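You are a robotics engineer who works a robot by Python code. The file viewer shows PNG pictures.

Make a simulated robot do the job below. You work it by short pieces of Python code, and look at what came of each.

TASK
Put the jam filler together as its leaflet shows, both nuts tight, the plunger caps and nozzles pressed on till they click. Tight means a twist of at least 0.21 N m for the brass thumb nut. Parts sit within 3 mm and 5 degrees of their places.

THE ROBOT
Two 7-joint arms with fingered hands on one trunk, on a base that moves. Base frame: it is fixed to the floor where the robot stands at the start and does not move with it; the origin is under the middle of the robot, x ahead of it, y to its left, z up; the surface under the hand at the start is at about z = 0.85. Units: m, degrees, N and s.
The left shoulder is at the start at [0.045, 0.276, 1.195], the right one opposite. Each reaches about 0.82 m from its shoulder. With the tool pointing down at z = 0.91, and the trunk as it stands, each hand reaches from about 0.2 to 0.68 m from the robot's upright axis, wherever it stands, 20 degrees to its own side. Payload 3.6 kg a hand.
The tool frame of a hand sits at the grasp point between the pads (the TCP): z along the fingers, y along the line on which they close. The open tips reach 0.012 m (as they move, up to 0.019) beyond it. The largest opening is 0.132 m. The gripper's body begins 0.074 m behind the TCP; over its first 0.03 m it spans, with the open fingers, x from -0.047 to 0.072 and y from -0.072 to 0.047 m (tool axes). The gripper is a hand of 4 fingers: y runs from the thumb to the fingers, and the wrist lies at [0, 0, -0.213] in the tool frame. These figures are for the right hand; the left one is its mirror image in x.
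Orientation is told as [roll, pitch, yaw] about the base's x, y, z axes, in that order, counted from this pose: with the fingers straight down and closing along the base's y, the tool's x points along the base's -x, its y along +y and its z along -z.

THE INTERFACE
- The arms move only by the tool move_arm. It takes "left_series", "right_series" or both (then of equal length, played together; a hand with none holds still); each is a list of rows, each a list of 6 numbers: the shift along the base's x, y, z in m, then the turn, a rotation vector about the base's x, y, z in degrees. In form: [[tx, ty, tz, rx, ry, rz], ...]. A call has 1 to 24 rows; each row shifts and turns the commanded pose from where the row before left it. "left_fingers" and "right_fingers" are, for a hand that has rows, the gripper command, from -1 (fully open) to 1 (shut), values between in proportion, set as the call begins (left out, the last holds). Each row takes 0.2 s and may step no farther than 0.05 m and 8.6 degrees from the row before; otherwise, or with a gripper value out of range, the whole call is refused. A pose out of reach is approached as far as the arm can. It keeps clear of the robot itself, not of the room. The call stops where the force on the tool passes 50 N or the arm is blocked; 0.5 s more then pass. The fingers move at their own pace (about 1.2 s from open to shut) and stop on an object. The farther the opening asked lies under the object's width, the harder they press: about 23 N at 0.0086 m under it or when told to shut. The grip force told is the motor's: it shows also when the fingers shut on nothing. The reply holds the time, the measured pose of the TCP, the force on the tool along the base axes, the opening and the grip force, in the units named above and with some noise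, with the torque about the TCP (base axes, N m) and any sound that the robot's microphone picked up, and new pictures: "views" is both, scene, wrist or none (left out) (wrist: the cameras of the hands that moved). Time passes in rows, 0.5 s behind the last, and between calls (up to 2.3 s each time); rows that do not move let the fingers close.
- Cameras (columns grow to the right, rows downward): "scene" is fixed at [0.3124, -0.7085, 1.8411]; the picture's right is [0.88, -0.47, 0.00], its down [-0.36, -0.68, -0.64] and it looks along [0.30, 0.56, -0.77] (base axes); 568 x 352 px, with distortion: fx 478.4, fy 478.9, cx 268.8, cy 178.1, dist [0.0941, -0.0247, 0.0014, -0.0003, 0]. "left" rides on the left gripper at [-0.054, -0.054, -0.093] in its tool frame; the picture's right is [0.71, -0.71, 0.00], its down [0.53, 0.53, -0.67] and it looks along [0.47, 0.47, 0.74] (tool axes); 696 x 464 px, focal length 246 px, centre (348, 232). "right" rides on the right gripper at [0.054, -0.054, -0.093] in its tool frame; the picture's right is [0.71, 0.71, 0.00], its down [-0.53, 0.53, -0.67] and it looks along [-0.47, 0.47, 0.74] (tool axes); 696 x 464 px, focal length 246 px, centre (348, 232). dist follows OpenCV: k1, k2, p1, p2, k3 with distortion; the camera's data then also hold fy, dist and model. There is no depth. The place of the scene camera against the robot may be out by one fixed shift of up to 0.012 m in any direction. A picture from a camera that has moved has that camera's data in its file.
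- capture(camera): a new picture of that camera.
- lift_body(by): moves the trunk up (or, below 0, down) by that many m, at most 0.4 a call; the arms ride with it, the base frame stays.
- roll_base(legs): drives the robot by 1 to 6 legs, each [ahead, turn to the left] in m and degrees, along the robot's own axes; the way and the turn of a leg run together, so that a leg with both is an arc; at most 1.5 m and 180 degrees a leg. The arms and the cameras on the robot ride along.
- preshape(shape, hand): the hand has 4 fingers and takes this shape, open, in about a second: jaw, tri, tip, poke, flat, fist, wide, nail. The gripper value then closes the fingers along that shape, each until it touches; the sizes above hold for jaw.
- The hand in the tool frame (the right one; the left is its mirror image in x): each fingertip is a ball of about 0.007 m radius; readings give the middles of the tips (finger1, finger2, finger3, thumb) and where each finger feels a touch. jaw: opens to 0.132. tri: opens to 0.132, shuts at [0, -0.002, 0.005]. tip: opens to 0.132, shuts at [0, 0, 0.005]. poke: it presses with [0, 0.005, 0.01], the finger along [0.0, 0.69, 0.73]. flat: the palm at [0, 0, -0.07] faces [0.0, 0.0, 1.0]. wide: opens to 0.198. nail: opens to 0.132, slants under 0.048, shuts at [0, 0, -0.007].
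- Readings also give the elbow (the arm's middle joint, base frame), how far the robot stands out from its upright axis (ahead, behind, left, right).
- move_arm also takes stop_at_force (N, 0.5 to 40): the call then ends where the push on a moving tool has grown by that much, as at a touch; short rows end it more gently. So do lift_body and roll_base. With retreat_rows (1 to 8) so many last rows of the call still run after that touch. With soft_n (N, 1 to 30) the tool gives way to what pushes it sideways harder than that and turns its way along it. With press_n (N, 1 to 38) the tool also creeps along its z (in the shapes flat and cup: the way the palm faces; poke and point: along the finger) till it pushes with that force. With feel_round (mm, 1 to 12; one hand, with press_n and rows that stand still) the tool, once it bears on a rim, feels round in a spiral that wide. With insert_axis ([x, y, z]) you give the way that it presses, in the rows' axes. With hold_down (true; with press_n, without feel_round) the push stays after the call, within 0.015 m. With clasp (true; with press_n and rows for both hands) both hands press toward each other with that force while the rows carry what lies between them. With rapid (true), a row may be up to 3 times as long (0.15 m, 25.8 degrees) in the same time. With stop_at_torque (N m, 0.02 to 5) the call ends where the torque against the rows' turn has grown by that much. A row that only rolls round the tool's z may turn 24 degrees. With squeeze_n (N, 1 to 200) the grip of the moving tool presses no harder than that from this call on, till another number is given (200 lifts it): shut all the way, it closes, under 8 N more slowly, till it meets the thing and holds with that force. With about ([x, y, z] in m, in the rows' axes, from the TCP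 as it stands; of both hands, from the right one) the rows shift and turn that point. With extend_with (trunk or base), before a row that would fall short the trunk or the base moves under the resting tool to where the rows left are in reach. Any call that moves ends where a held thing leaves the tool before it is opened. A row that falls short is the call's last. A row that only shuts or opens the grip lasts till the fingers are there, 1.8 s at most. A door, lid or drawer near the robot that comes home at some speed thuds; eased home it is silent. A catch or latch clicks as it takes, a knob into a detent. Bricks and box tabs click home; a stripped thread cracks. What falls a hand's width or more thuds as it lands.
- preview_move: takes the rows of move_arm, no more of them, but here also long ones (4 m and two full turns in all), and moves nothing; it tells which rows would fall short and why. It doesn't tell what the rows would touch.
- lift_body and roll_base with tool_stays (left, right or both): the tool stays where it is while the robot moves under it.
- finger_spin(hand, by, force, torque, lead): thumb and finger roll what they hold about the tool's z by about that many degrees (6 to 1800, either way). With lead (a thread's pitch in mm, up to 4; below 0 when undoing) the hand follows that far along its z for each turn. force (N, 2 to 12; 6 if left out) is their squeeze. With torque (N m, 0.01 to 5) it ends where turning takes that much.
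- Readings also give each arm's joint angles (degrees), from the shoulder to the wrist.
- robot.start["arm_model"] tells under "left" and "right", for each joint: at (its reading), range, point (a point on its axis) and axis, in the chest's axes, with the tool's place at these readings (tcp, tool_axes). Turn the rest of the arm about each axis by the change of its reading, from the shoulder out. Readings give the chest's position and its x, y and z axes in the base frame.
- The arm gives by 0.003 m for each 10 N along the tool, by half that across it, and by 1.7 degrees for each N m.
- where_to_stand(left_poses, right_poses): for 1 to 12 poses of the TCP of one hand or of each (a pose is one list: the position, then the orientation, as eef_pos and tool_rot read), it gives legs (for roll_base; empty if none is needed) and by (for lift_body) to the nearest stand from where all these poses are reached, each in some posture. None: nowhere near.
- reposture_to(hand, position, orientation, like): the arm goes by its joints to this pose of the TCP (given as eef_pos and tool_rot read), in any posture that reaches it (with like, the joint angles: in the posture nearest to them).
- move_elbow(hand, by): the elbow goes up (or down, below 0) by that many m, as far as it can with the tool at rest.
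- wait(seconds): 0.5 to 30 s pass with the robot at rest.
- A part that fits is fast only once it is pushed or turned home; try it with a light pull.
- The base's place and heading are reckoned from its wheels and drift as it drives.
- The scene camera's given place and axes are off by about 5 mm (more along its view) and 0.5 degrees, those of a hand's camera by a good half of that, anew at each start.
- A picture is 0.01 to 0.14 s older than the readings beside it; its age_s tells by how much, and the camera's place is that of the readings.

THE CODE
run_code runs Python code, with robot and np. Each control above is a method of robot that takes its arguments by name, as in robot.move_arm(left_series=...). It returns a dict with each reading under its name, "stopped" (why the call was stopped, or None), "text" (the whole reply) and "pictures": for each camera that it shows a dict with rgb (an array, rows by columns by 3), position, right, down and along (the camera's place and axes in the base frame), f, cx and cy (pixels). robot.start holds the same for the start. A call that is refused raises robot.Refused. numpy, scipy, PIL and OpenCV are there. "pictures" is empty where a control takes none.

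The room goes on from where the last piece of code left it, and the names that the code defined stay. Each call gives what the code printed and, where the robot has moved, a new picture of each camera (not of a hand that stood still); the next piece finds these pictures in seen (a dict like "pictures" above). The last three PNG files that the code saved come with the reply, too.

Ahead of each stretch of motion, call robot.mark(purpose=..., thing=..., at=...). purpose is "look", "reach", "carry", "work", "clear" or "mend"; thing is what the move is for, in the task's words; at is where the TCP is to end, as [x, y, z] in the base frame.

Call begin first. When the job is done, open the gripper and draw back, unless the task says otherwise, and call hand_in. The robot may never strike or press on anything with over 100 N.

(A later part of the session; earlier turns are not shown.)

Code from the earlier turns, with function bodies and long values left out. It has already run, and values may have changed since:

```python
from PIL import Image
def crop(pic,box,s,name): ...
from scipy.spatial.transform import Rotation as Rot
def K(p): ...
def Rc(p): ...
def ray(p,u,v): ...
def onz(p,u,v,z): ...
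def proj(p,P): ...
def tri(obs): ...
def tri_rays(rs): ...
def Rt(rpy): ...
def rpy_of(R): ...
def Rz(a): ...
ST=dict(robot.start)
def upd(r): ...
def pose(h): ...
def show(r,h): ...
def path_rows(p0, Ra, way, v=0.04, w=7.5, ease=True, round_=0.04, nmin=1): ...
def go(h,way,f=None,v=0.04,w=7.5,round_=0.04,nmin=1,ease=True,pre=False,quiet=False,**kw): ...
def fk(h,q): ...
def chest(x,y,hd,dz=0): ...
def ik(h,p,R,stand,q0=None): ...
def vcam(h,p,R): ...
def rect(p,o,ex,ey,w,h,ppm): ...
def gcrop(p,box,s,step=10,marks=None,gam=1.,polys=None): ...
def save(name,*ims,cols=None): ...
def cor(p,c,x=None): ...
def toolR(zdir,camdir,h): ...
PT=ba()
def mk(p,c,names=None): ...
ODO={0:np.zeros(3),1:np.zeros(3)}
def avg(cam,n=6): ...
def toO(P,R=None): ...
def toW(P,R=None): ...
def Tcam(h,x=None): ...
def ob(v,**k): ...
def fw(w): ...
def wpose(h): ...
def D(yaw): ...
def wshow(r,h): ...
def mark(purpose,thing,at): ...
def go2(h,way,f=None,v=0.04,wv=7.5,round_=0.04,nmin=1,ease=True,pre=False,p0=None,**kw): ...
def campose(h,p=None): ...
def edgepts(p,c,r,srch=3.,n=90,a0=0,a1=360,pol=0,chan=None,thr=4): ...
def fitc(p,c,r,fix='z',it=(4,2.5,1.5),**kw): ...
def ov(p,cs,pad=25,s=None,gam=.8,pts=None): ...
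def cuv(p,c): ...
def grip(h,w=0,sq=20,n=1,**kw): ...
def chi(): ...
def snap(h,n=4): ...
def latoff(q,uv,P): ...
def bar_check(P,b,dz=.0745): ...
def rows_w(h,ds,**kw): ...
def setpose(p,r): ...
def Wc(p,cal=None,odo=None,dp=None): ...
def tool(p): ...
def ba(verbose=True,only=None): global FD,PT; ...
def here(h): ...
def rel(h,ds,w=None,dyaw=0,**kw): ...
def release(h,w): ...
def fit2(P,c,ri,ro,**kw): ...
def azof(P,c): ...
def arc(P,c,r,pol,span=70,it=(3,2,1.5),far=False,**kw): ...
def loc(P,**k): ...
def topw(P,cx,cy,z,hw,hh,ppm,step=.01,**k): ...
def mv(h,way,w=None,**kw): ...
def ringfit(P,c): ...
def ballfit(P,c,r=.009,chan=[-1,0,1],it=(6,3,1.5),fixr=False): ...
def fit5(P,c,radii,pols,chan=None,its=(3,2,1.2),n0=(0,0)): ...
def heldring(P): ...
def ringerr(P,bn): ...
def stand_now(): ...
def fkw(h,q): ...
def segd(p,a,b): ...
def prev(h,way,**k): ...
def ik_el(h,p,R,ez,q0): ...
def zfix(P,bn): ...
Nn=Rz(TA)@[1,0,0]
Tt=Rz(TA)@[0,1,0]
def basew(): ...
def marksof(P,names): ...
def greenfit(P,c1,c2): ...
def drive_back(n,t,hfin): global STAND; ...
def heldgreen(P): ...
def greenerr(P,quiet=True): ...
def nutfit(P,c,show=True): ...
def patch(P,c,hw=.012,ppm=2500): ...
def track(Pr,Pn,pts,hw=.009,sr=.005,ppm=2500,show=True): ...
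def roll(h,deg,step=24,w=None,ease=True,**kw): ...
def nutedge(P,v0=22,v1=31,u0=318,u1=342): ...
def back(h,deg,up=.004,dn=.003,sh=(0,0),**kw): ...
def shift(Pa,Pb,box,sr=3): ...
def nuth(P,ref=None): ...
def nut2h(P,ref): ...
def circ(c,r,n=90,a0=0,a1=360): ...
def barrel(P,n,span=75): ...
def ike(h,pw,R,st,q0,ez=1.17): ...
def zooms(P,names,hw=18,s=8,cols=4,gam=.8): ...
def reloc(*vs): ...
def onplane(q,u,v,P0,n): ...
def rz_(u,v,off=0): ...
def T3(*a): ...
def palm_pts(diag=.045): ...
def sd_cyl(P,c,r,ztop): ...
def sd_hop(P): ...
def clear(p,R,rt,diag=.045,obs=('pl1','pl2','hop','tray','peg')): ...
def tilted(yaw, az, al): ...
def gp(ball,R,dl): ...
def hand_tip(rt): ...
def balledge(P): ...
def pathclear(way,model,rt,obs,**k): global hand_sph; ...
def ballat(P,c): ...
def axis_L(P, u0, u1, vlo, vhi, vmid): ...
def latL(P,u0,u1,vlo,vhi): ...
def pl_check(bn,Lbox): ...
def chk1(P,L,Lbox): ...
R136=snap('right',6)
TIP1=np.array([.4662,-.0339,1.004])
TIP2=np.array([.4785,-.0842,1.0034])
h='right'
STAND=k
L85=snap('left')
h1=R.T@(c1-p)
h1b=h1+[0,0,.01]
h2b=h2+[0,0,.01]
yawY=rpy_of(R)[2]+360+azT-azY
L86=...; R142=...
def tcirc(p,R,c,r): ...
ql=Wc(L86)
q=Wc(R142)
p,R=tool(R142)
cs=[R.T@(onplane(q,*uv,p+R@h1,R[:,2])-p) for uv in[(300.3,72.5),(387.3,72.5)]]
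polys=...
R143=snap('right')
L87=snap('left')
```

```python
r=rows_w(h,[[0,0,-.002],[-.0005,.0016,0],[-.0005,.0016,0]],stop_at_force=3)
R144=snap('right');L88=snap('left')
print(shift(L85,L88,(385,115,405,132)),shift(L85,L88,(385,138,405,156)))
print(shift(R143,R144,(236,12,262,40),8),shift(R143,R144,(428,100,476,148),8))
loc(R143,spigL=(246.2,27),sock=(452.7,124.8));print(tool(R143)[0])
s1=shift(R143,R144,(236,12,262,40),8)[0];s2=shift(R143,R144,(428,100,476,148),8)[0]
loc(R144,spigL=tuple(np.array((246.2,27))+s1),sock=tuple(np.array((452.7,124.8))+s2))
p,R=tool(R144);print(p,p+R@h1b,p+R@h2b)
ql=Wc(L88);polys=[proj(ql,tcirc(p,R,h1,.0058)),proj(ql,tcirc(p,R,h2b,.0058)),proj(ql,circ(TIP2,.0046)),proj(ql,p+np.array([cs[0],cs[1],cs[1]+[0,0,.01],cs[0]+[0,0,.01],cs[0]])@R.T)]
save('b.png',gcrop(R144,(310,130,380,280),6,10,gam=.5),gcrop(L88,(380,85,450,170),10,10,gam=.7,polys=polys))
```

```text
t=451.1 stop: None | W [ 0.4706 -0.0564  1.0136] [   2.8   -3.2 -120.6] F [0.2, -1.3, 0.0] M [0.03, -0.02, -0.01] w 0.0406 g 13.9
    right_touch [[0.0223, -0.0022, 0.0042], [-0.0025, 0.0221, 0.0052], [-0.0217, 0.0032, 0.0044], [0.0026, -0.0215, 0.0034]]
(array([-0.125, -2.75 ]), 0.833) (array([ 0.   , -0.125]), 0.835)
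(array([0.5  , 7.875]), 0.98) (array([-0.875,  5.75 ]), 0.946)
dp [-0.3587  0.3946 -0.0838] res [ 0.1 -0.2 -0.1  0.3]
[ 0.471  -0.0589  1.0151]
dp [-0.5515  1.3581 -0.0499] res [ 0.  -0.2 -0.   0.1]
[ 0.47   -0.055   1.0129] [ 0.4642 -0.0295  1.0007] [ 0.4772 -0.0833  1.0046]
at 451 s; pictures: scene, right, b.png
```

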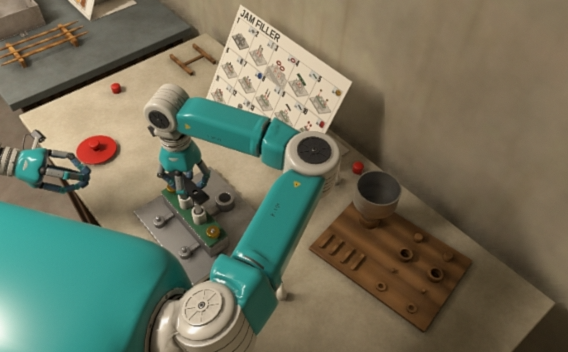

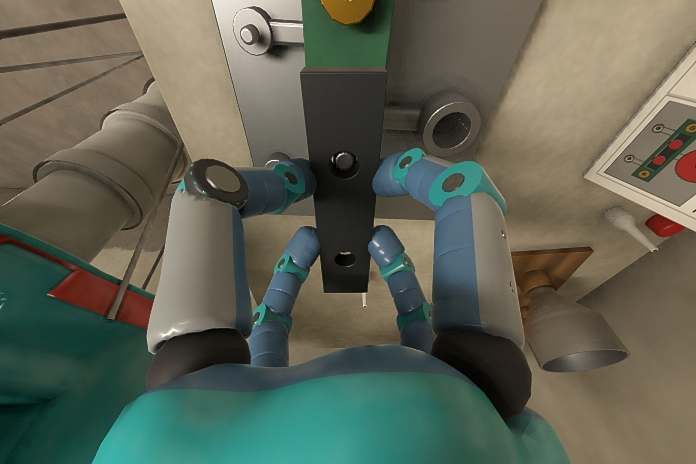

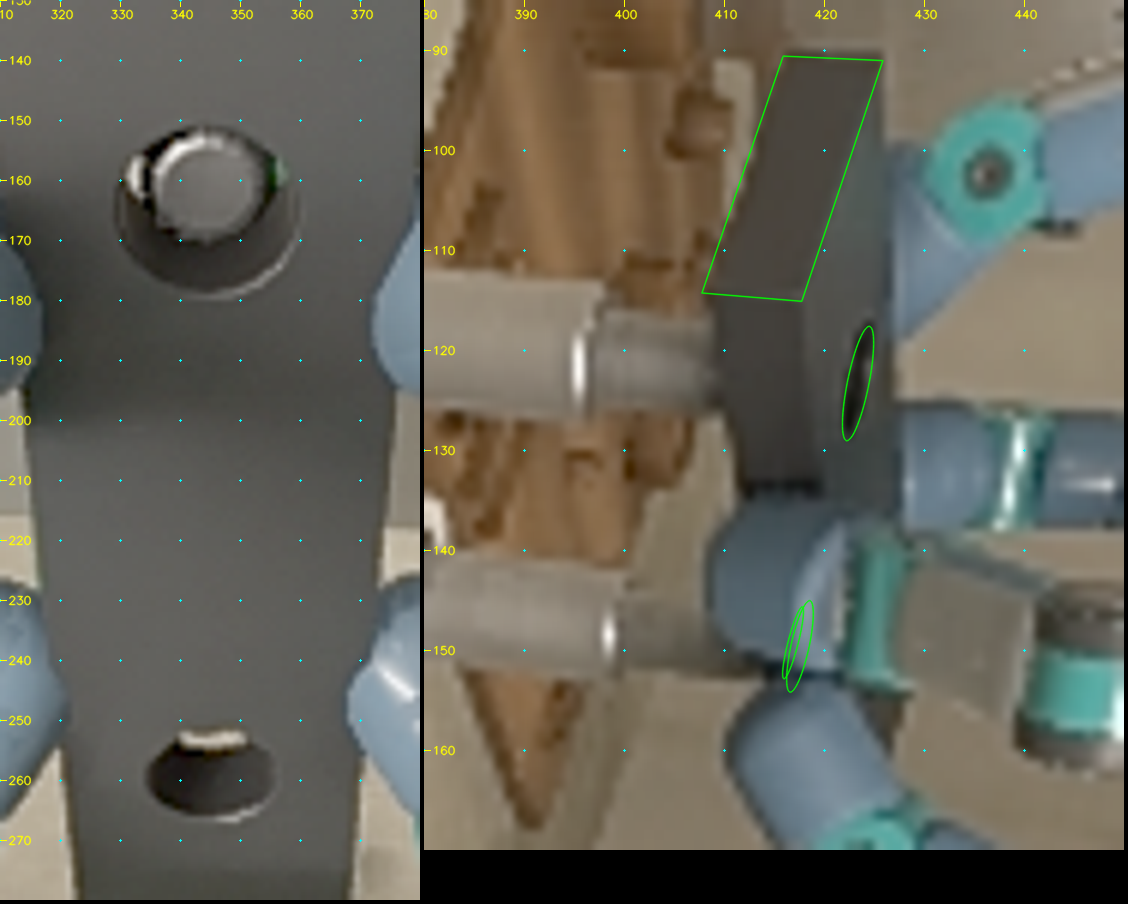

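```python
r=rows_w(h,[[.0009,-.0007,-.0005],[0,0,-.003],[0,0,-.003]],stop_at_force=2)
R145=snap('right');L89=snap('left')
print(shift(L85,L89,(385,115,402,132)),shift(L85,L89,(385,138,402,156)))
save('b.png',gcrop(R145,(310,130,380,280),6,10,gam=.5),gcrop(L89,(370,85,440,170),10,10,gam=.7))
```

```text
t=452.1 stop: None | W [ 0.4714 -0.0569  1.0065] [   2.8   -3.2 -120.6] F [-0.3, 0.0, -0.6] M [-0.02, 0.0, 0.01] w 0.0406 g 14.0
    right_touch [[0.0214, -0.002, 0.0036], [-0.0023, 0.0216, 0.0057], [-0.0225, 0.0035, 0.0042], [0.0033, -0.022, 0.0039]]
(array([ 0.   , -2.875]), 0.796) (array([ 0.  , -0.25]), 0.81)
at 452 s; pictures: scene, right, b.png
```

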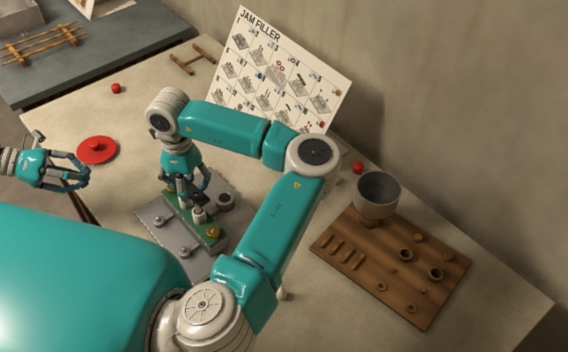

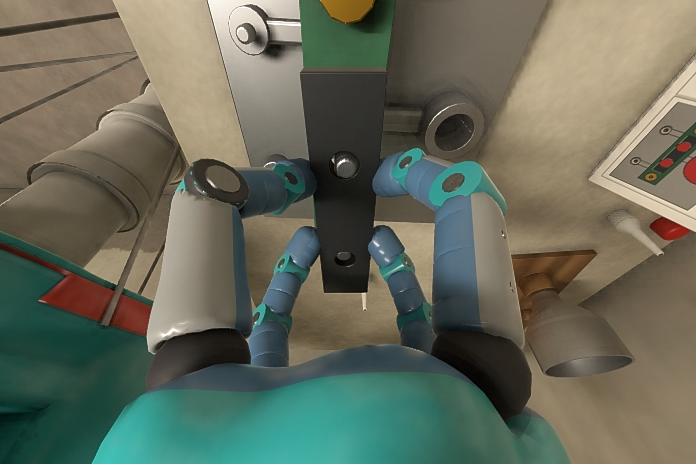

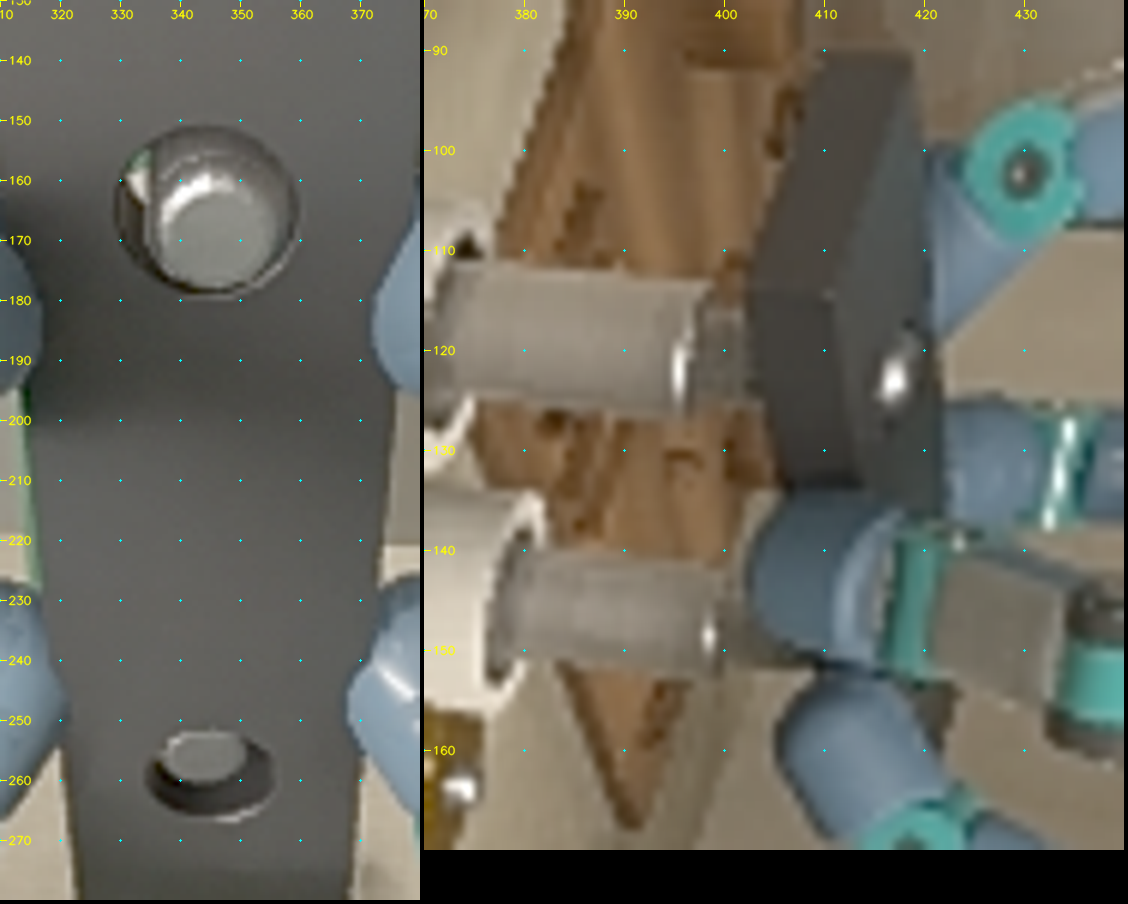

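```python
p,R=toW(*here(h));Rg=D(yawY-1.8)
rv=Rot.from_matrix(Rg@R.T).as_rotvec(degrees=True);print(rv)
r=rows_w(h,[[-.0002,-.0017,-.004,*(rv/2)],[-.0002,-.0017,-.004,*(rv/2)],[0,0,-.004],[0,0,-.003],[0,0,-.0015]],stop_at_force=2.5)
R146=snap('right');L90=snap('left')
print(shift(L85,L90,(372,112,390,132)),shift(L85,L90,(382,138,392,156)))
save('b.png',gcrop(R146,(310,130,380,290),6,10,gam=.5),gcrop(L90,(350,85,430,170),10,10,gam=.7))
save('a.png',*zooms(R146,['spigL','sock','studL'],hw=30,s=6))
```

```text
[ 4.1424  0.6446 -1.6576]
t=453.9 stop: stopped in row 5 (right hand): the force on the tool changed by as much as was asked; the commanded pose now lies on the row's line, as far along as the tool got | W [ 0.4713 -0.0599  0.9933] [  -0.1    0.2 -121.8] F [-0.3, -0.1, 2.2] M [-0.02, 0.0, 0.0] w 0.0406 g 13.8
   > stopped in row 5 (right hand): the force on the tool changed by as much as was asked; the commanded pose now lies on the row's line, as far along as the tool got
    right_touch [[0.0228, -0.0023, 0.004], [-0.0021, 0.0216, 0.0047], [-0.0216, 0.0033, 0.0048], [0.0029, -0.0222, 0.0037]]
(array([ 0.   , -0.875]), 0.902) (array([-0.125, -0.5  ]), 0.655)
at 454 s; pictures: scene, right, b.png, a.png
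```

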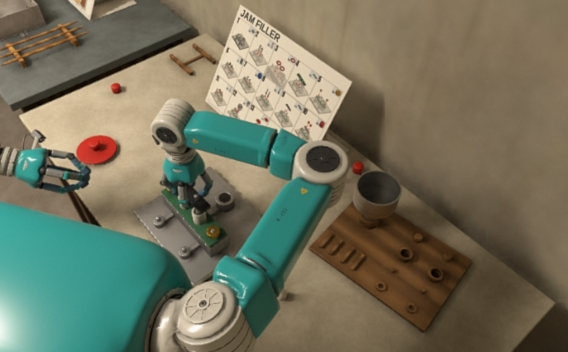

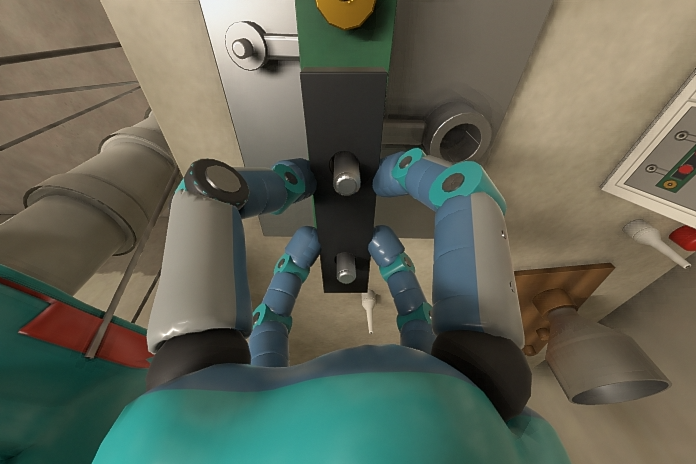

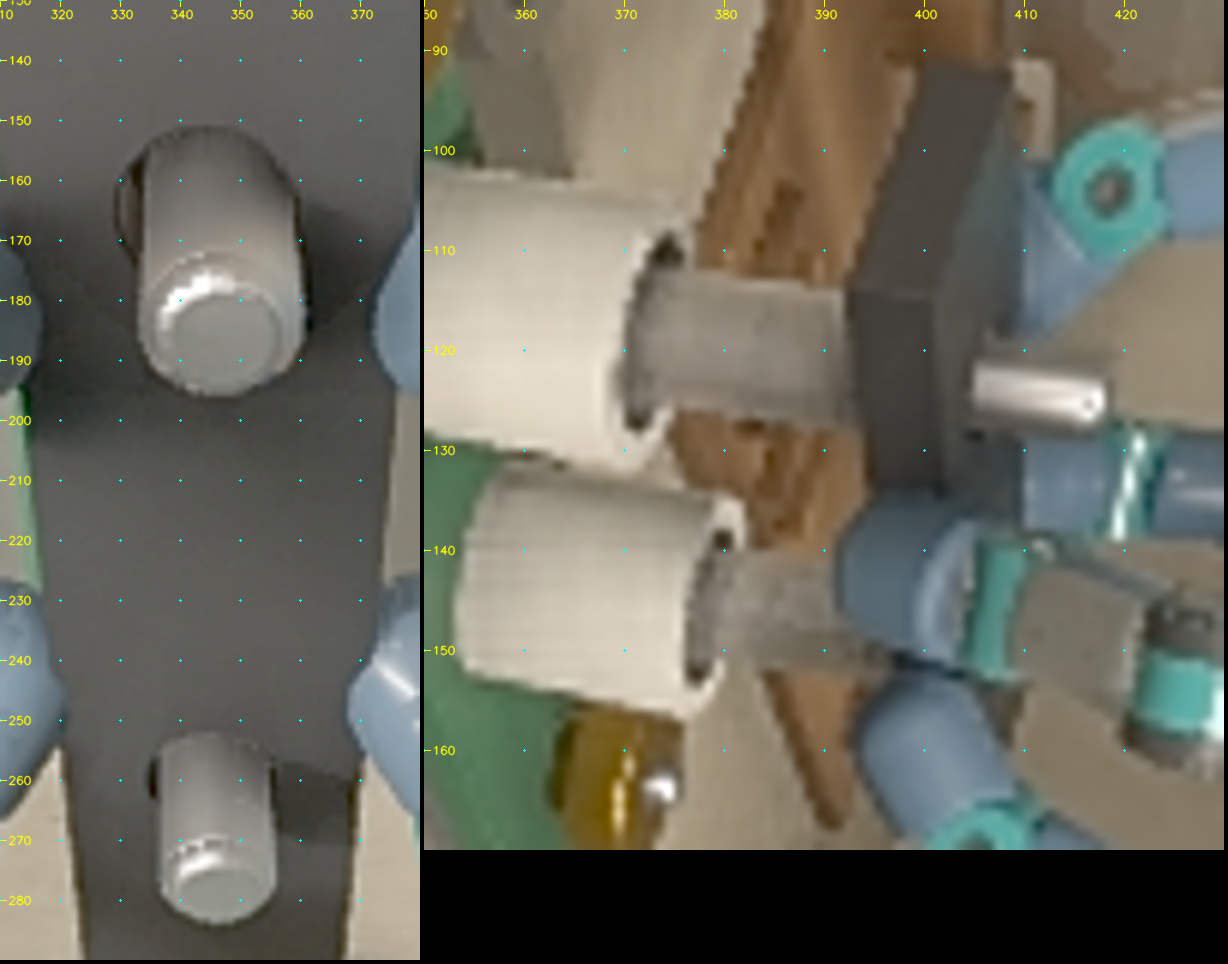

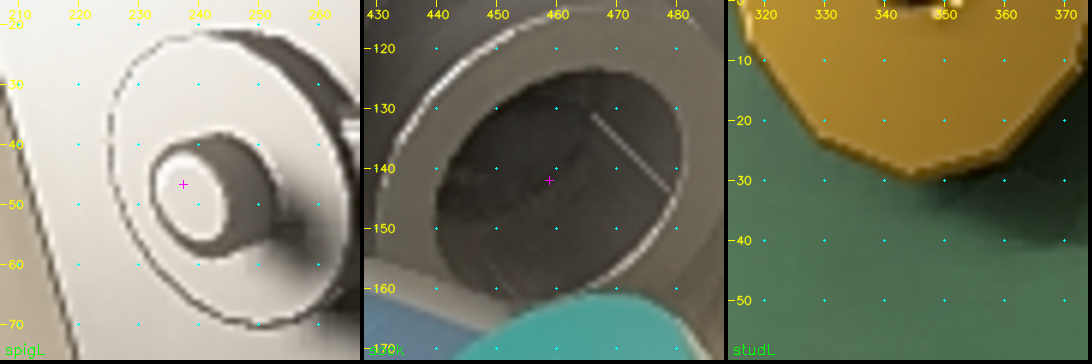

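```python
def zat(P,u,v,xy):
    o,d=ray(Wc(P),u,v);s=((np.array(xy[:2])-o[:2])@d[:2])/(d[:2]@d[:2]);return (o+s*d)
print('shoulder1',zat(L85,398,123,TIP1),'shoulder2',zat(L85,400.3,147.5,TIP2),'tip1',zat(L85,417.5,125.5,TIP1),'tip1 now',zat(L90,417.7,124.5,TIP1))
loc(R146,spigL=(238.7,48.8),sock=(460.5,143))
p,R=tool(R146);print(p,rpy_of(R),p+R@h1b,p+R@h2b,'nominal',PT['bt1'],PT['bt2'])
q=Wc(R146);print([onz(q,*uv,1.004) for uv in[(347.5,185),(346.7,278)]])
ql=Wc(L90);polys=[proj(ql,tcirc(p,R,h1,.0058)),proj(ql,circ(PT['bt1'],.0149)),proj(ql,circ(PT['bt2'],.0149)),proj(ql,p+np.array([cs[0],cs[1],cs[1]+[0,0,.01],cs[0]+[0,0,.01],cs[0]])@R.T)]
save('b.png',gcrop(L90,(350,85,430,170),10,10,gam=.7,polys=polys))
```

```text
shoulder1 [ 0.4655 -0.0346  0.9816] shoulder2 [ 0.4775 -0.0852  0.9814] tip1 [ 0.4658 -0.0343  1.0044] tip1 now [ 0.4664 -0.0337  1.004 ]
dp [-0.9988  0.4642 -0.928 ] res [ 0.2 -0.4 -0.4  0.4]
[ 0.4701 -0.0597  0.9915] [  -0.0099    0.1675 -121.8322] [ 0.4647 -0.0333  0.9813] [ 0.4766 -0.0875  0.9812] nominal [ 0.4642 -0.0325  0.9509] [ 0.4751 -0.0872  0.9507]
[array([ 0.4658, -0.0339,  1.004 ]), array([ 0.4776, -0.087 ,  1.004 ])]
at 454 s; pictures: b.png
```

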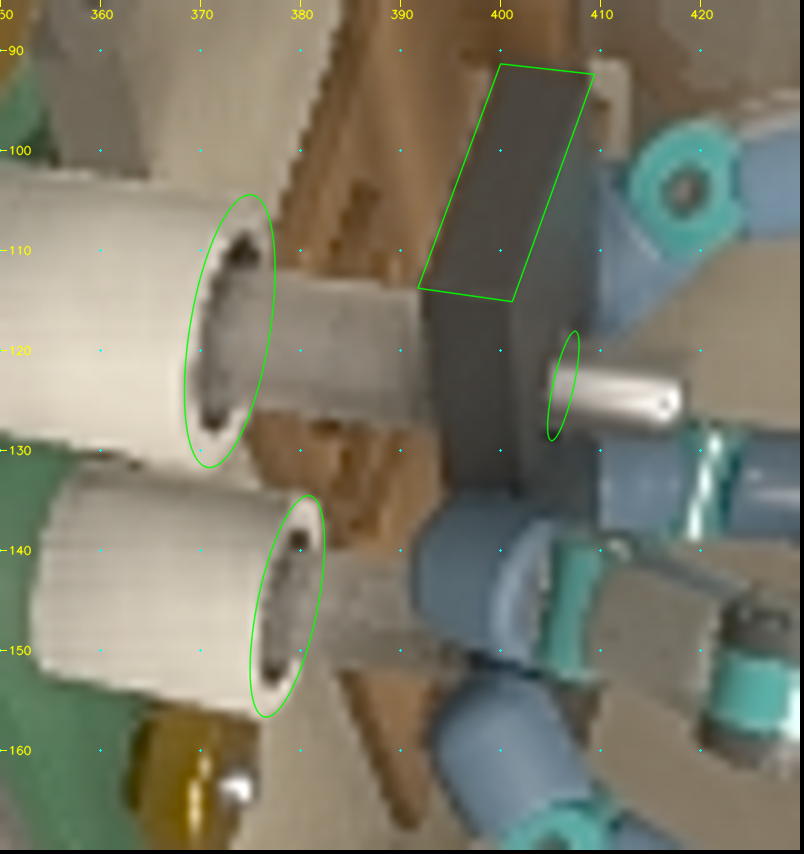

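```python
p,R=toW(*here(h))
mark('clear','black yoke',p+[0,0,.052])
r=release(h,.056)
r=rows_w(h,[[0,0,.008],[0,0,.018],[0,0,.018],[0,0,.008]])
R147=snap('right');L91=snap('left')
Image.fromarray(R147['rgb']).save('a.png')
save('b.png',gcrop(R147,(300,50,390,270),4,10,gam=.6),gcrop(L91,(335,60,435,185),7,10,gam=.7))
```

```text
t=455.3 stop: None | W [ 0.471  -0.0604  0.9909] [   0.     0.1 -121.8] F [0.3, 0.5, 0.7] M [0.01, 0.02, 0.0] w 0.0566 g 0.1
t=456.6 stop: None | W [ 0.4703 -0.0598  1.0434] [   0.     0.1 -121.7] F [-0.7, 0.2, -0.3] M [-0.02, -0.03, 0.02] w 0.0563 g 0.1
at 457 s; pictures: scene, right, a.png, b.png
```

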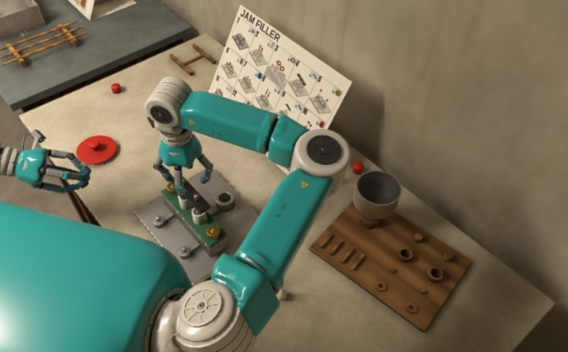

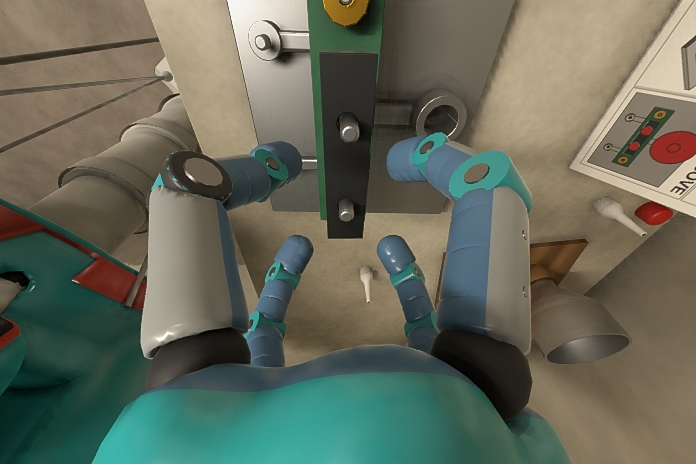

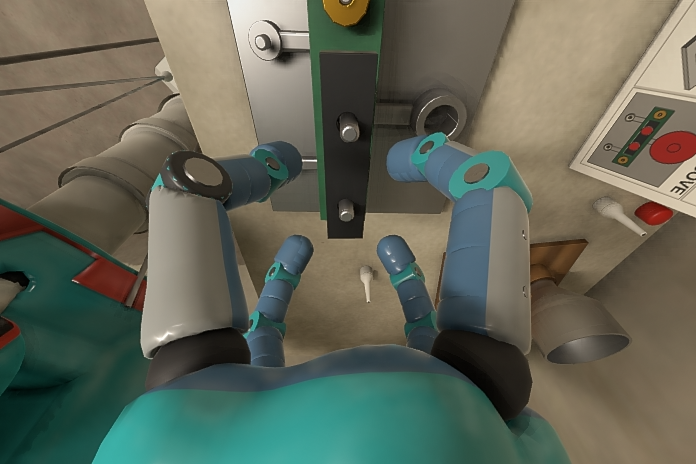

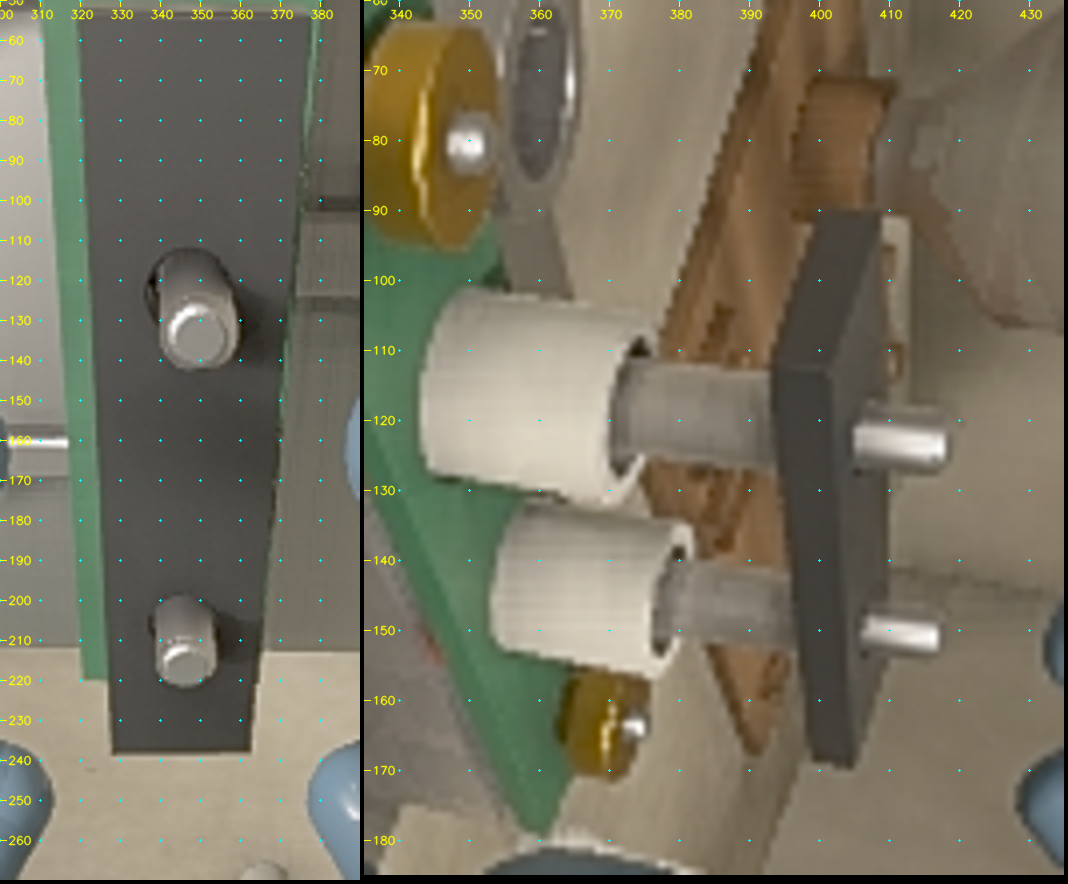

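```python
save('a.png',*zooms(R147,['studL','spigL','sock','noz2','noz1','hop'],hw=24,s=7),cols=3)
loc(R147,studL=(344.5,0),spigL=(260.3,42.3),sock=(440.5,122)) if False else None
q=Wc(R147)
print(T3((R147,349.3,135),(L91,417.5,123)),T3((R147,346.3,217.3),(L91,416.6,151)))
cs_=[onz(q,*uv,.9913) for uv in[(319.5,53),(378,54.3),(362.6,238.3),(328,238.7)]];print(np.array(cs_),np.mean(cs_,0))
g=[onz(q,*uv,.917) for uv in[(310.7,50),(320.3,219.7),(382,10),(372.5,140)]];print(np.array(g))
ax=np.array([np.cos(np.radians(101.5)),np.sin(np.radians(101.5)),0]);nn=np.array([ax[1],-ax[0],0]);C0=(PT['bt1']+PT['bt2'])/2
print('lateral plate',[(round((x-C0)@nn,4)) for x in g],'yoke',[(round((x-C0)@nn,4)) for x in cs_],[(round((x-C0)@ax,4)) for x in cs_])
```

```text
(array([ 0.4676, -0.0339,  1.0033]), [[1.5, -1.4], [-0.0, 1.0]]) (array([ 0.478 , -0.0877,  1.0035]), [[0.8, -0.7], [0.1, 0.5]])
[[ 0.4458 -0.0051  0.9913]
 [ 0.4726  0.0006  0.9913]
 [ 0.497  -0.1157  0.9913]
 [ 0.4704 -0.1222  0.9913]] [ 0.4714 -0.0606  0.9913]
[[ 0.4348 -0.0138  0.917 ]
 [ 0.4651 -0.1654  0.917 ]
 [ 0.4773  0.0176  0.917 ]
 [ 0.4961 -0.0655  0.917 ]]
lateral plate [np.float64(-0.025), np.float64(-0.0255), np.float64(0.023), np.float64(0.0248)] yoke [np.float64(-0.0125), np.float64(0.0149), np.float64(0.0157), np.float64(-0.0117)] [np.float64(0.0584), np.float64(0.0586), np.float64(-0.0602), np.float64(-0.0612)]
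at 457 s; pictures: a.png
```

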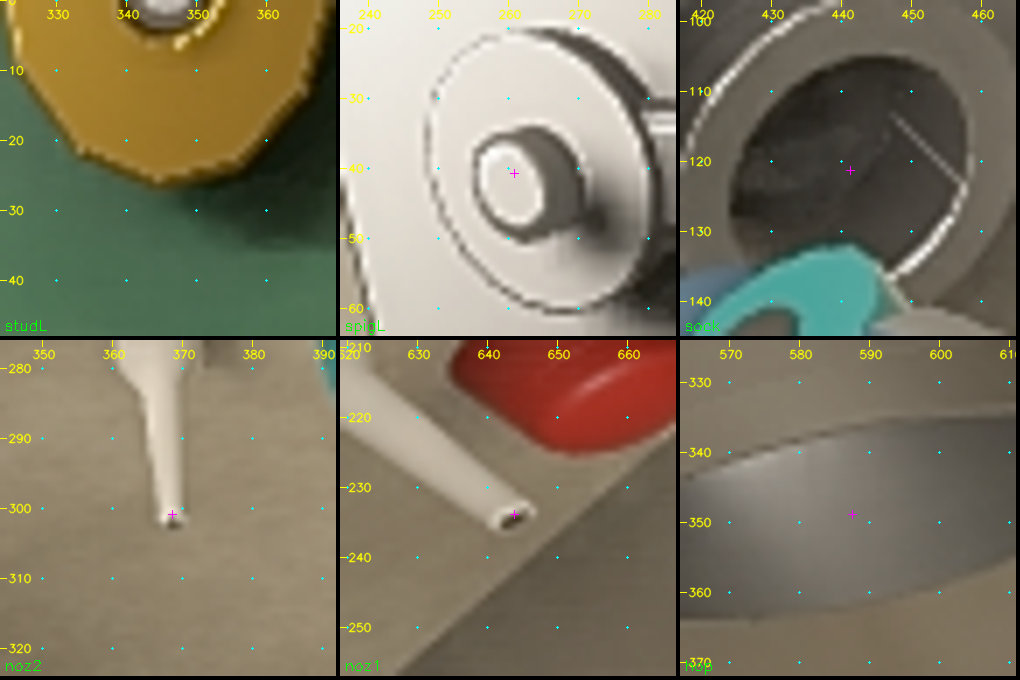

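```python
CAP2=np.array([.4529,.5148,.8627])
mark('reach','red plunger cap',CAP2+[0,0,.01])
r=upd(robot.roll_base(legs=[[-0.04,55.5],[.215,0]]));print(r['stopped'],r['robot x, y, heading'])
k=max(ODO)+1;ODO[k]=ODO[STAND].copy();STAND=k
b,hd=basew();print(b,hd,b@Nn,b@Tt);wshow(r,h)
R148=snap('right');L92=snap('left')
save('a.png',*zooms(R148,['knob','cap2','tabA','lBL'],hw=24,s=6),*zooms(L92,['knob','cap2','tabA','lBL'],hw=24,s=6),cols=4)
```

```text
None [0.124, -0.1067, 104.8]
[ 0.1191 -0.1069  0.    ] 102.97775184831609 0.09620266049028704 -0.12792743262482256
t=461.4 stop: None | W [0.0997 0.2851 1.0429] [  0.1   0.1 -63.8] F [-0.3, 0.0, 0.1] M [0.0, 0.03, -0.02] w 0.0563 g 0.1
at 461 s; pictures: scene, right, left, a.png
```

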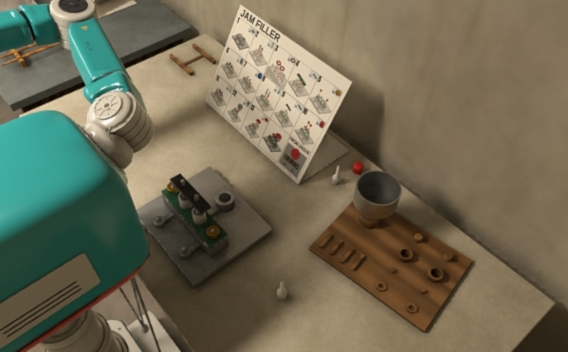

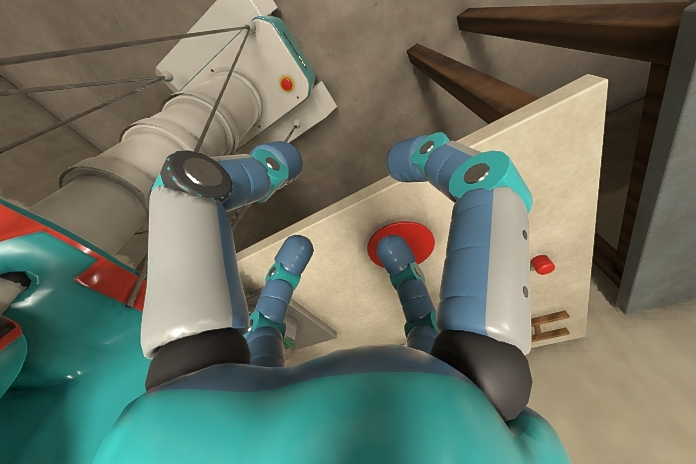

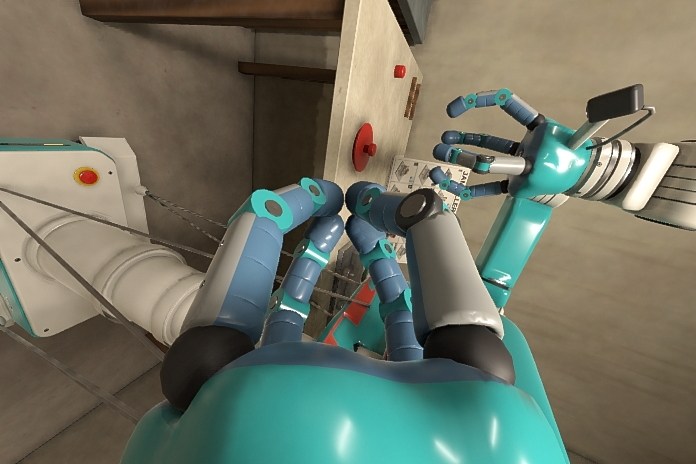

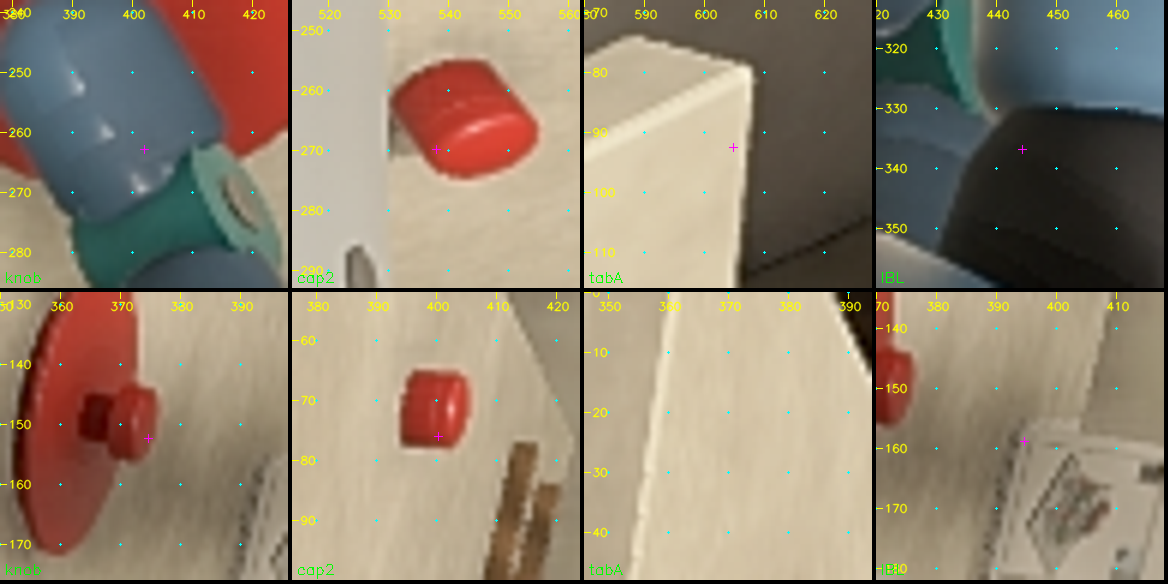

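```python
reloc((R148,dict(cap2=(542.5,264.8),tabA=(608,79.5))),(L92,dict(knob=(373.8,150),cap2=(399.6,71.3))))
b,hd=basew();print(b,hd,b@Nn,b@Tt)
way=[(CAP2+[-.03,-.02,.085],D(286)),(CAP2+[0,0,.05],D(285))]
if mv(h,way,pre=True):
    r=mv(h,way,w=.042)
    R149=snap('right');print(ST['right_joint angles'],ST['right_elbow'])
    save('b.png',gcrop(R149,(300,130,390,230),9,10,marks=marksof(R149,['cap2']),gam=.7))
```

```text
odo [-0.0014  0.0037 -0.0318] -> [ 0.0001  0.0079 -0.0529] -3.0292731749906983
[-0.2  0.2  0.2] {'cap2': [0.0, 0.1], 'tabA': [0.0, -0.1]}
[ 0.2 -0.2  0.7] {'knob': [0.1, 0.2], 'cap2': [0.4, 0.0]}
[ 0.1183 -0.1052  0.    ] 101.7707268250093 0.09576346375427347 -0.12610343314455955
12 rows; every row is in reach
t=464.3 stop: None | W [0.4538 0.5137 0.9107] [ -0.1  -0.1 -74.7] F [0.3, 0.9, 0.6] M [0.01, -0.02, -0.03] w 0.0414 g 0.0
[65.2, 65.2, -65.9, 69.4, -90.7, 82.6, -76.3] [0.5524, 0.2714, 1.1659]
at 464 s; pictures: scene, right, b.png
```

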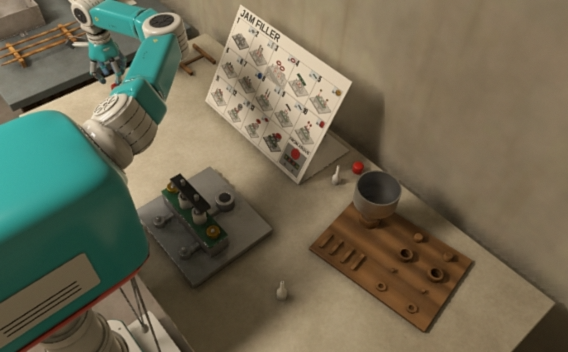

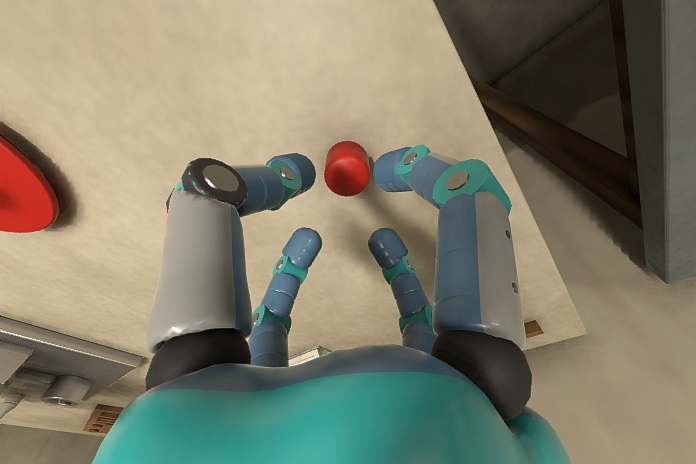

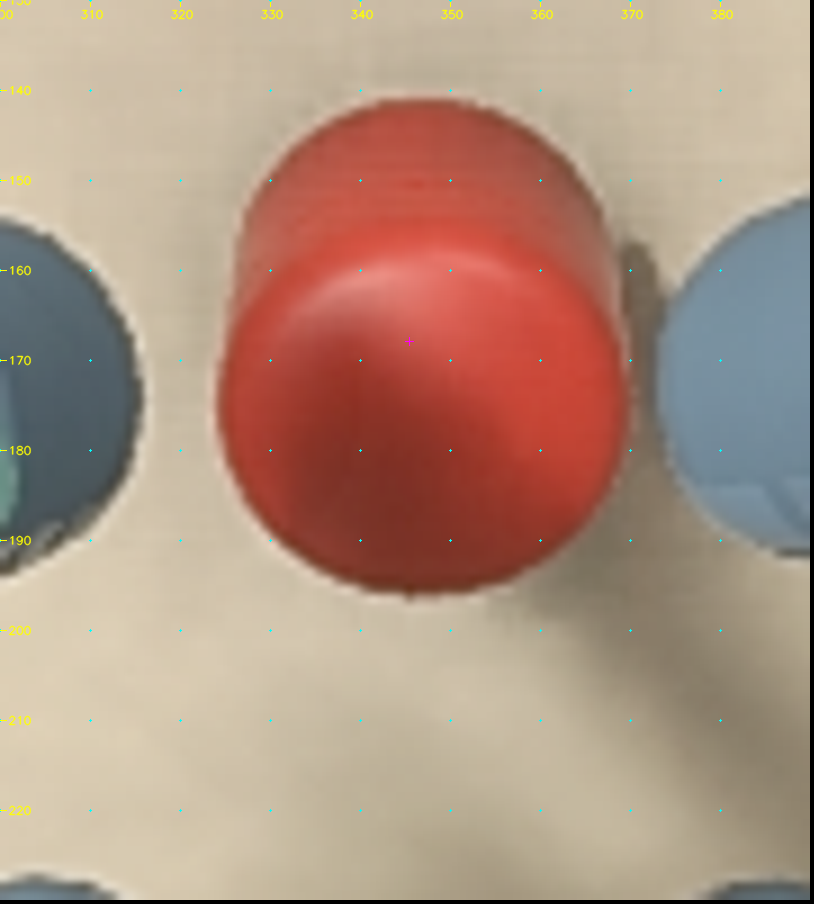

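```python
q=Wc(R149);c0=onz(q,346.8,160.5,.851);az=azof(R149,c0)
cb=fitc(R149,c0,.014,a0=az-85,a1=az+85,it=(4,2,1.5));print('bottom',cb)
for z in(.868,.870,.872,.874):
    c0=onz(q,347,175,z);print(z,fitc(R149,c0,.014,a0=az+95,a1=az+265,it=(4,2,1.5)))
print(tool(R149)[0])
```

```text
bottom (array([0.4549, 0.5148, 0.851 ]), np.float64(0.013800887821698166), 89, 0.05)
0.868 (array([0.4564, 0.5138, 0.868 ]), np.float64(0.01359214018015712), 90, 0.01)
0.87 (array([0.4554, 0.5144, 0.87  ]), np.float64(0.013389481559491873), 90, 0.03)
0.872 (array([0.4544, 0.515 , 0.872 ]), np.float64(0.013184655138627177), 90, 0.03)
0.874 (array([0.4535, 0.5156, 0.874 ]), np.float64(0.012980808260883249), 90, 0.03)
[0.4541 0.5137 0.9109]
at 464 s; pictures: none, as the robot has not moved
```

```python
CAP2=np.array([.4549,.5148,.8695])
mark('reach','red plunger cap',CAP2)
r=mv(h,[(CAP2+[0,0,.02],D(285)),(CAP2,D(285))],round_=.01,v=.02,stop_at_force=4)
R150=snap('right');q=Wc(R150)
cb=fitc(R150,np.r_[CAP2[:2],.851],.0138,a0=az-50,a1=az+50,it=(6,3,1.5),fix='zr');ct=fitc(R150,np.r_[CAP2[:2],.871],.0133,a0=az+100,a1=az+260,it=(6,3,1.5));print(cb,ct,tool(R150)[0])
save('b.png',gcrop(R150,(290,150,400,260),8,10,gam=.7,polys=[proj(q,circ(c[0],c[1])) for c in(cb,ct)]))
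```

```text
t=466.3 stop: None | W [0.4541 0.5163 0.8701] [  0.3   0.1 -75.3] F [-0.5, -0.2, -0.7] M [0.01, -0.03, 0.03] w 0.0414 g 0.1
(array([0.4544, 0.516 , 0.851 ]), 0.0138, 90, 0.1) (array([0.4545, 0.5157, 0.871 ]), np.float64(0.013100452280852996), 90, 0.07) [0.4537 0.5156 0.8697]
at 466 s; pictures: scene, right, b.png
```

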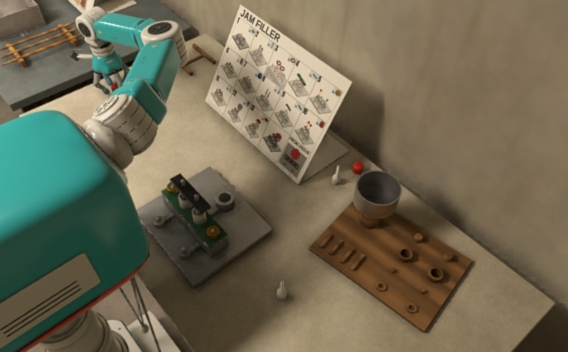

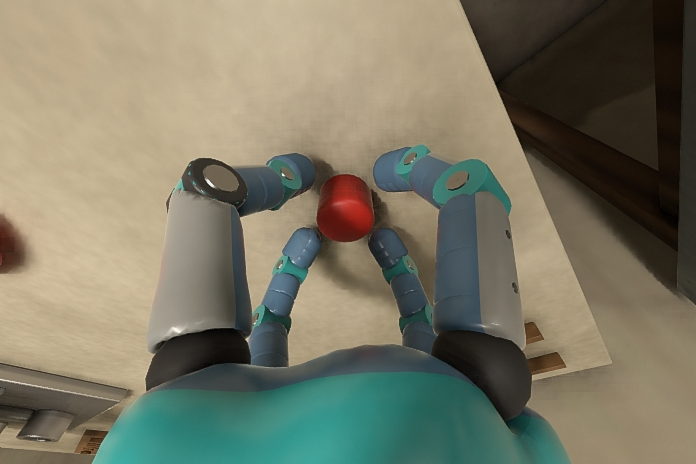

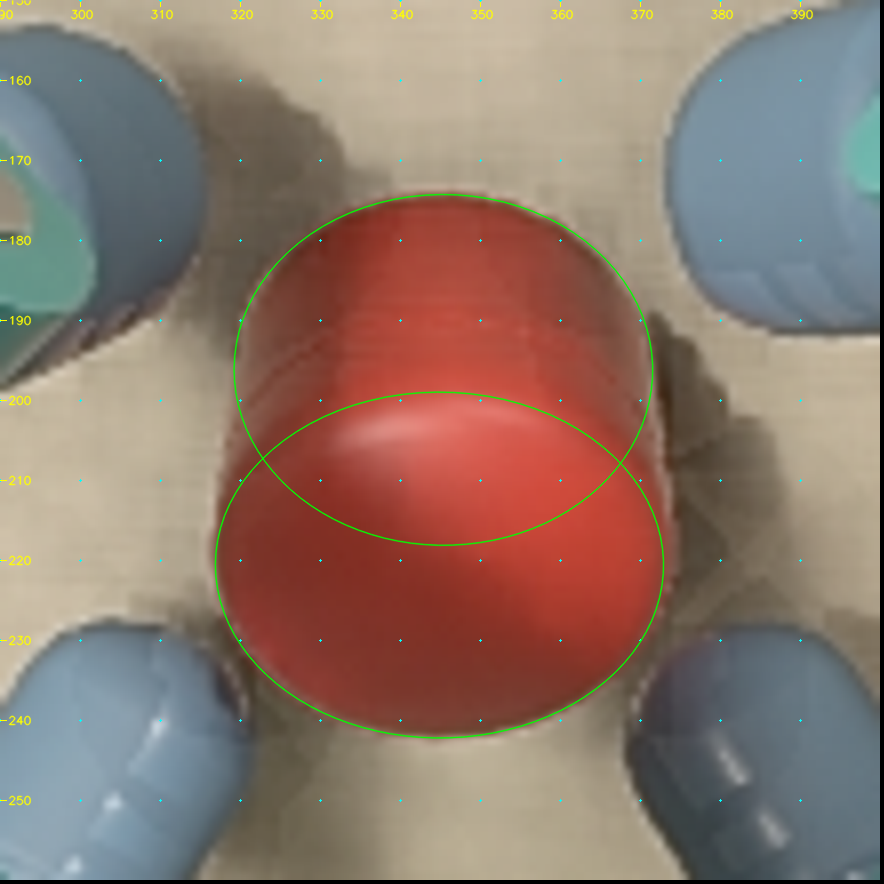

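```python
r=grip(h,0,20,n=2)
R151=snap('right');print(ST['right_fingertips'])
q0=ST['right_joint angles']
for hd_ in(58,62,66,70):
    cen=Nn*.12+Tt*-.275;o=cen-.045*np.array([np.cos(np.radians(hd_)),np.sin(np.radians(hd_)),0]);st=(o[0],o[1],hd_,.003);print(hd_,o)
    for n,p,y in[('tip2',[.478,-.087,1.03],236.5),('tip2',[.478,-.087,1.0],236.5),('tip1',[.467,-.034,1.03],236.5),('cap1',[.9195,-.098,.87],0),('noz1',[.8486,-.102,.88],0),('spigL',[.395,-.0194,.91],300)]:
        print('  ',n,*ike('right',p,D(y),st,[80,40,-60,90,-90,95,-40]))
```

```text
t=467.8 stop: None | W [0.4542 0.5163 0.8705] [  0.3   0.2 -75.3] F [-0.4, -0.3, 0.2] M [-0.03, 0.0, 0.0] w 0.0234 g 19.9
    right_touch [[0.0144, -0.0004, 0.0053], [0.0, 0.0153, 0.0047], [-0.0142, 0.0, 0.0047], [0.0005, -0.0119, 0.0044]]
[[0.0168, 0.0001, 0.0031], [0.0002, 0.019, 0.0034], [-0.0172, 0.0001, 0.0047], [-0.0002, -0.0162, 0.0039]]
58 [ 0.147  -0.2848  0.    ]
   tip2 [ 72.  53. -51. 127. -85. 104.  -1.] 0.0 [ 0.69 -0.27  1.17]
   tip2 [ 72.  54. -57. 128. -89.  98.  -1.] 0.0 [ 0.7  -0.27  1.17]
   tip1 [ 76.  45. -54. 116. -89. 105.  -4.] 0.0 [ 0.67 -0.23  1.17]
   cap1 [  91.   67. -127.   77.  -90.   39. -169.] 79.3 [ 0.71 -0.32  1.24]
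   noz1 [  89.   72. -117.   87.  -90.   50. -169.] 55.0 [ 0.71 -0.34  1.25]
   spigL [ 82.  35. -82. 113. -97.  81. -58.] 0.0 [ 0.63 -0.18  1.17]
62 [ 0.1498 -0.2864  0.    ]
   tip2 [ 70.  57. -49. 131. -84. 104.   3.] 0.0 [ 0.7  -0.25  1.17]
   tip2 [ 69.  58. -55. 132. -88.  98.   2.] 0.0 [ 0.71 -0.26  1.17]
   tip1 [ 74.  49. -52. 120. -87. 104.  -0.] 0.0 [ 0.68 -0.21  1.17]
   cap1 [  91.   73. -129.   81.  -90.   39. -169.] 74.7 [ 0.72 -0.32  1.25]
   noz1 [  89.   78. -119.   91.  -90.   49. -169.] 50.8 [ 0.72 -0.34  1.25]
   spigL [ 81.  39. -81. 117. -98.  81. -54.] 0.0 [ 0.64 -0.16  1.17]
66 [ 0.1526 -0.2877  0.    ]
   tip2 [ 67.  61. -46. 135. -83. 104.   7.] 0.0 [ 0.71 -0.24  1.17]
   tip2 [ 67.  62. -53. 136. -87.  98.   6.] 0.0 [ 0.72 -0.25  1.17]
   tip1 [ 71.  54. -50. 124. -86. 104.   3.] 0.0 [ 0.69 -0.2   1.17]
   cap1 [  92.   79. -133.   84.  -90.   38. -169.] 70.7 [ 0.73 -0.31  1.26]
   noz1 [  90.   84. -122.   94.  -90.   49. -169.] 47.3 [ 0.73 -0.33  1.26]
   spigL [ 79.  43. -81. 121. -99.  81. -50.] 0.0 [ 0.65 -0.14  1.17]
70 [ 0.1555 -0.2889  0.    ]
   tip2 [ 64.  65. -42. 139. -81. 104.  10.] 0.0 [ 0.72 -0.22  1.17]
   tip2 [ 63.  66. -50. 140. -86.  98.   9.] 0.0 [ 0.73 -0.23  1.17]
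   tip1 [ 69.  58. -48. 128. -85. 104.   7.] 0.0 [ 0.7  -0.19  1.17]
   cap1 [  95.   84. -138.   87.  -90.   37. -169.] 67.4 [ 0.73 -0.3   1.27]
   noz1 [  93.   90. -127.   97.  -90.   47. -169.] 44.4 [ 0.74 -0.33  1.27]
   spigL [ 78.  47. -81. 125. -99.  82. -46.] 0.0 [ 0.66 -0.13  1.17]
at 468 s; pictures: scene, right
```

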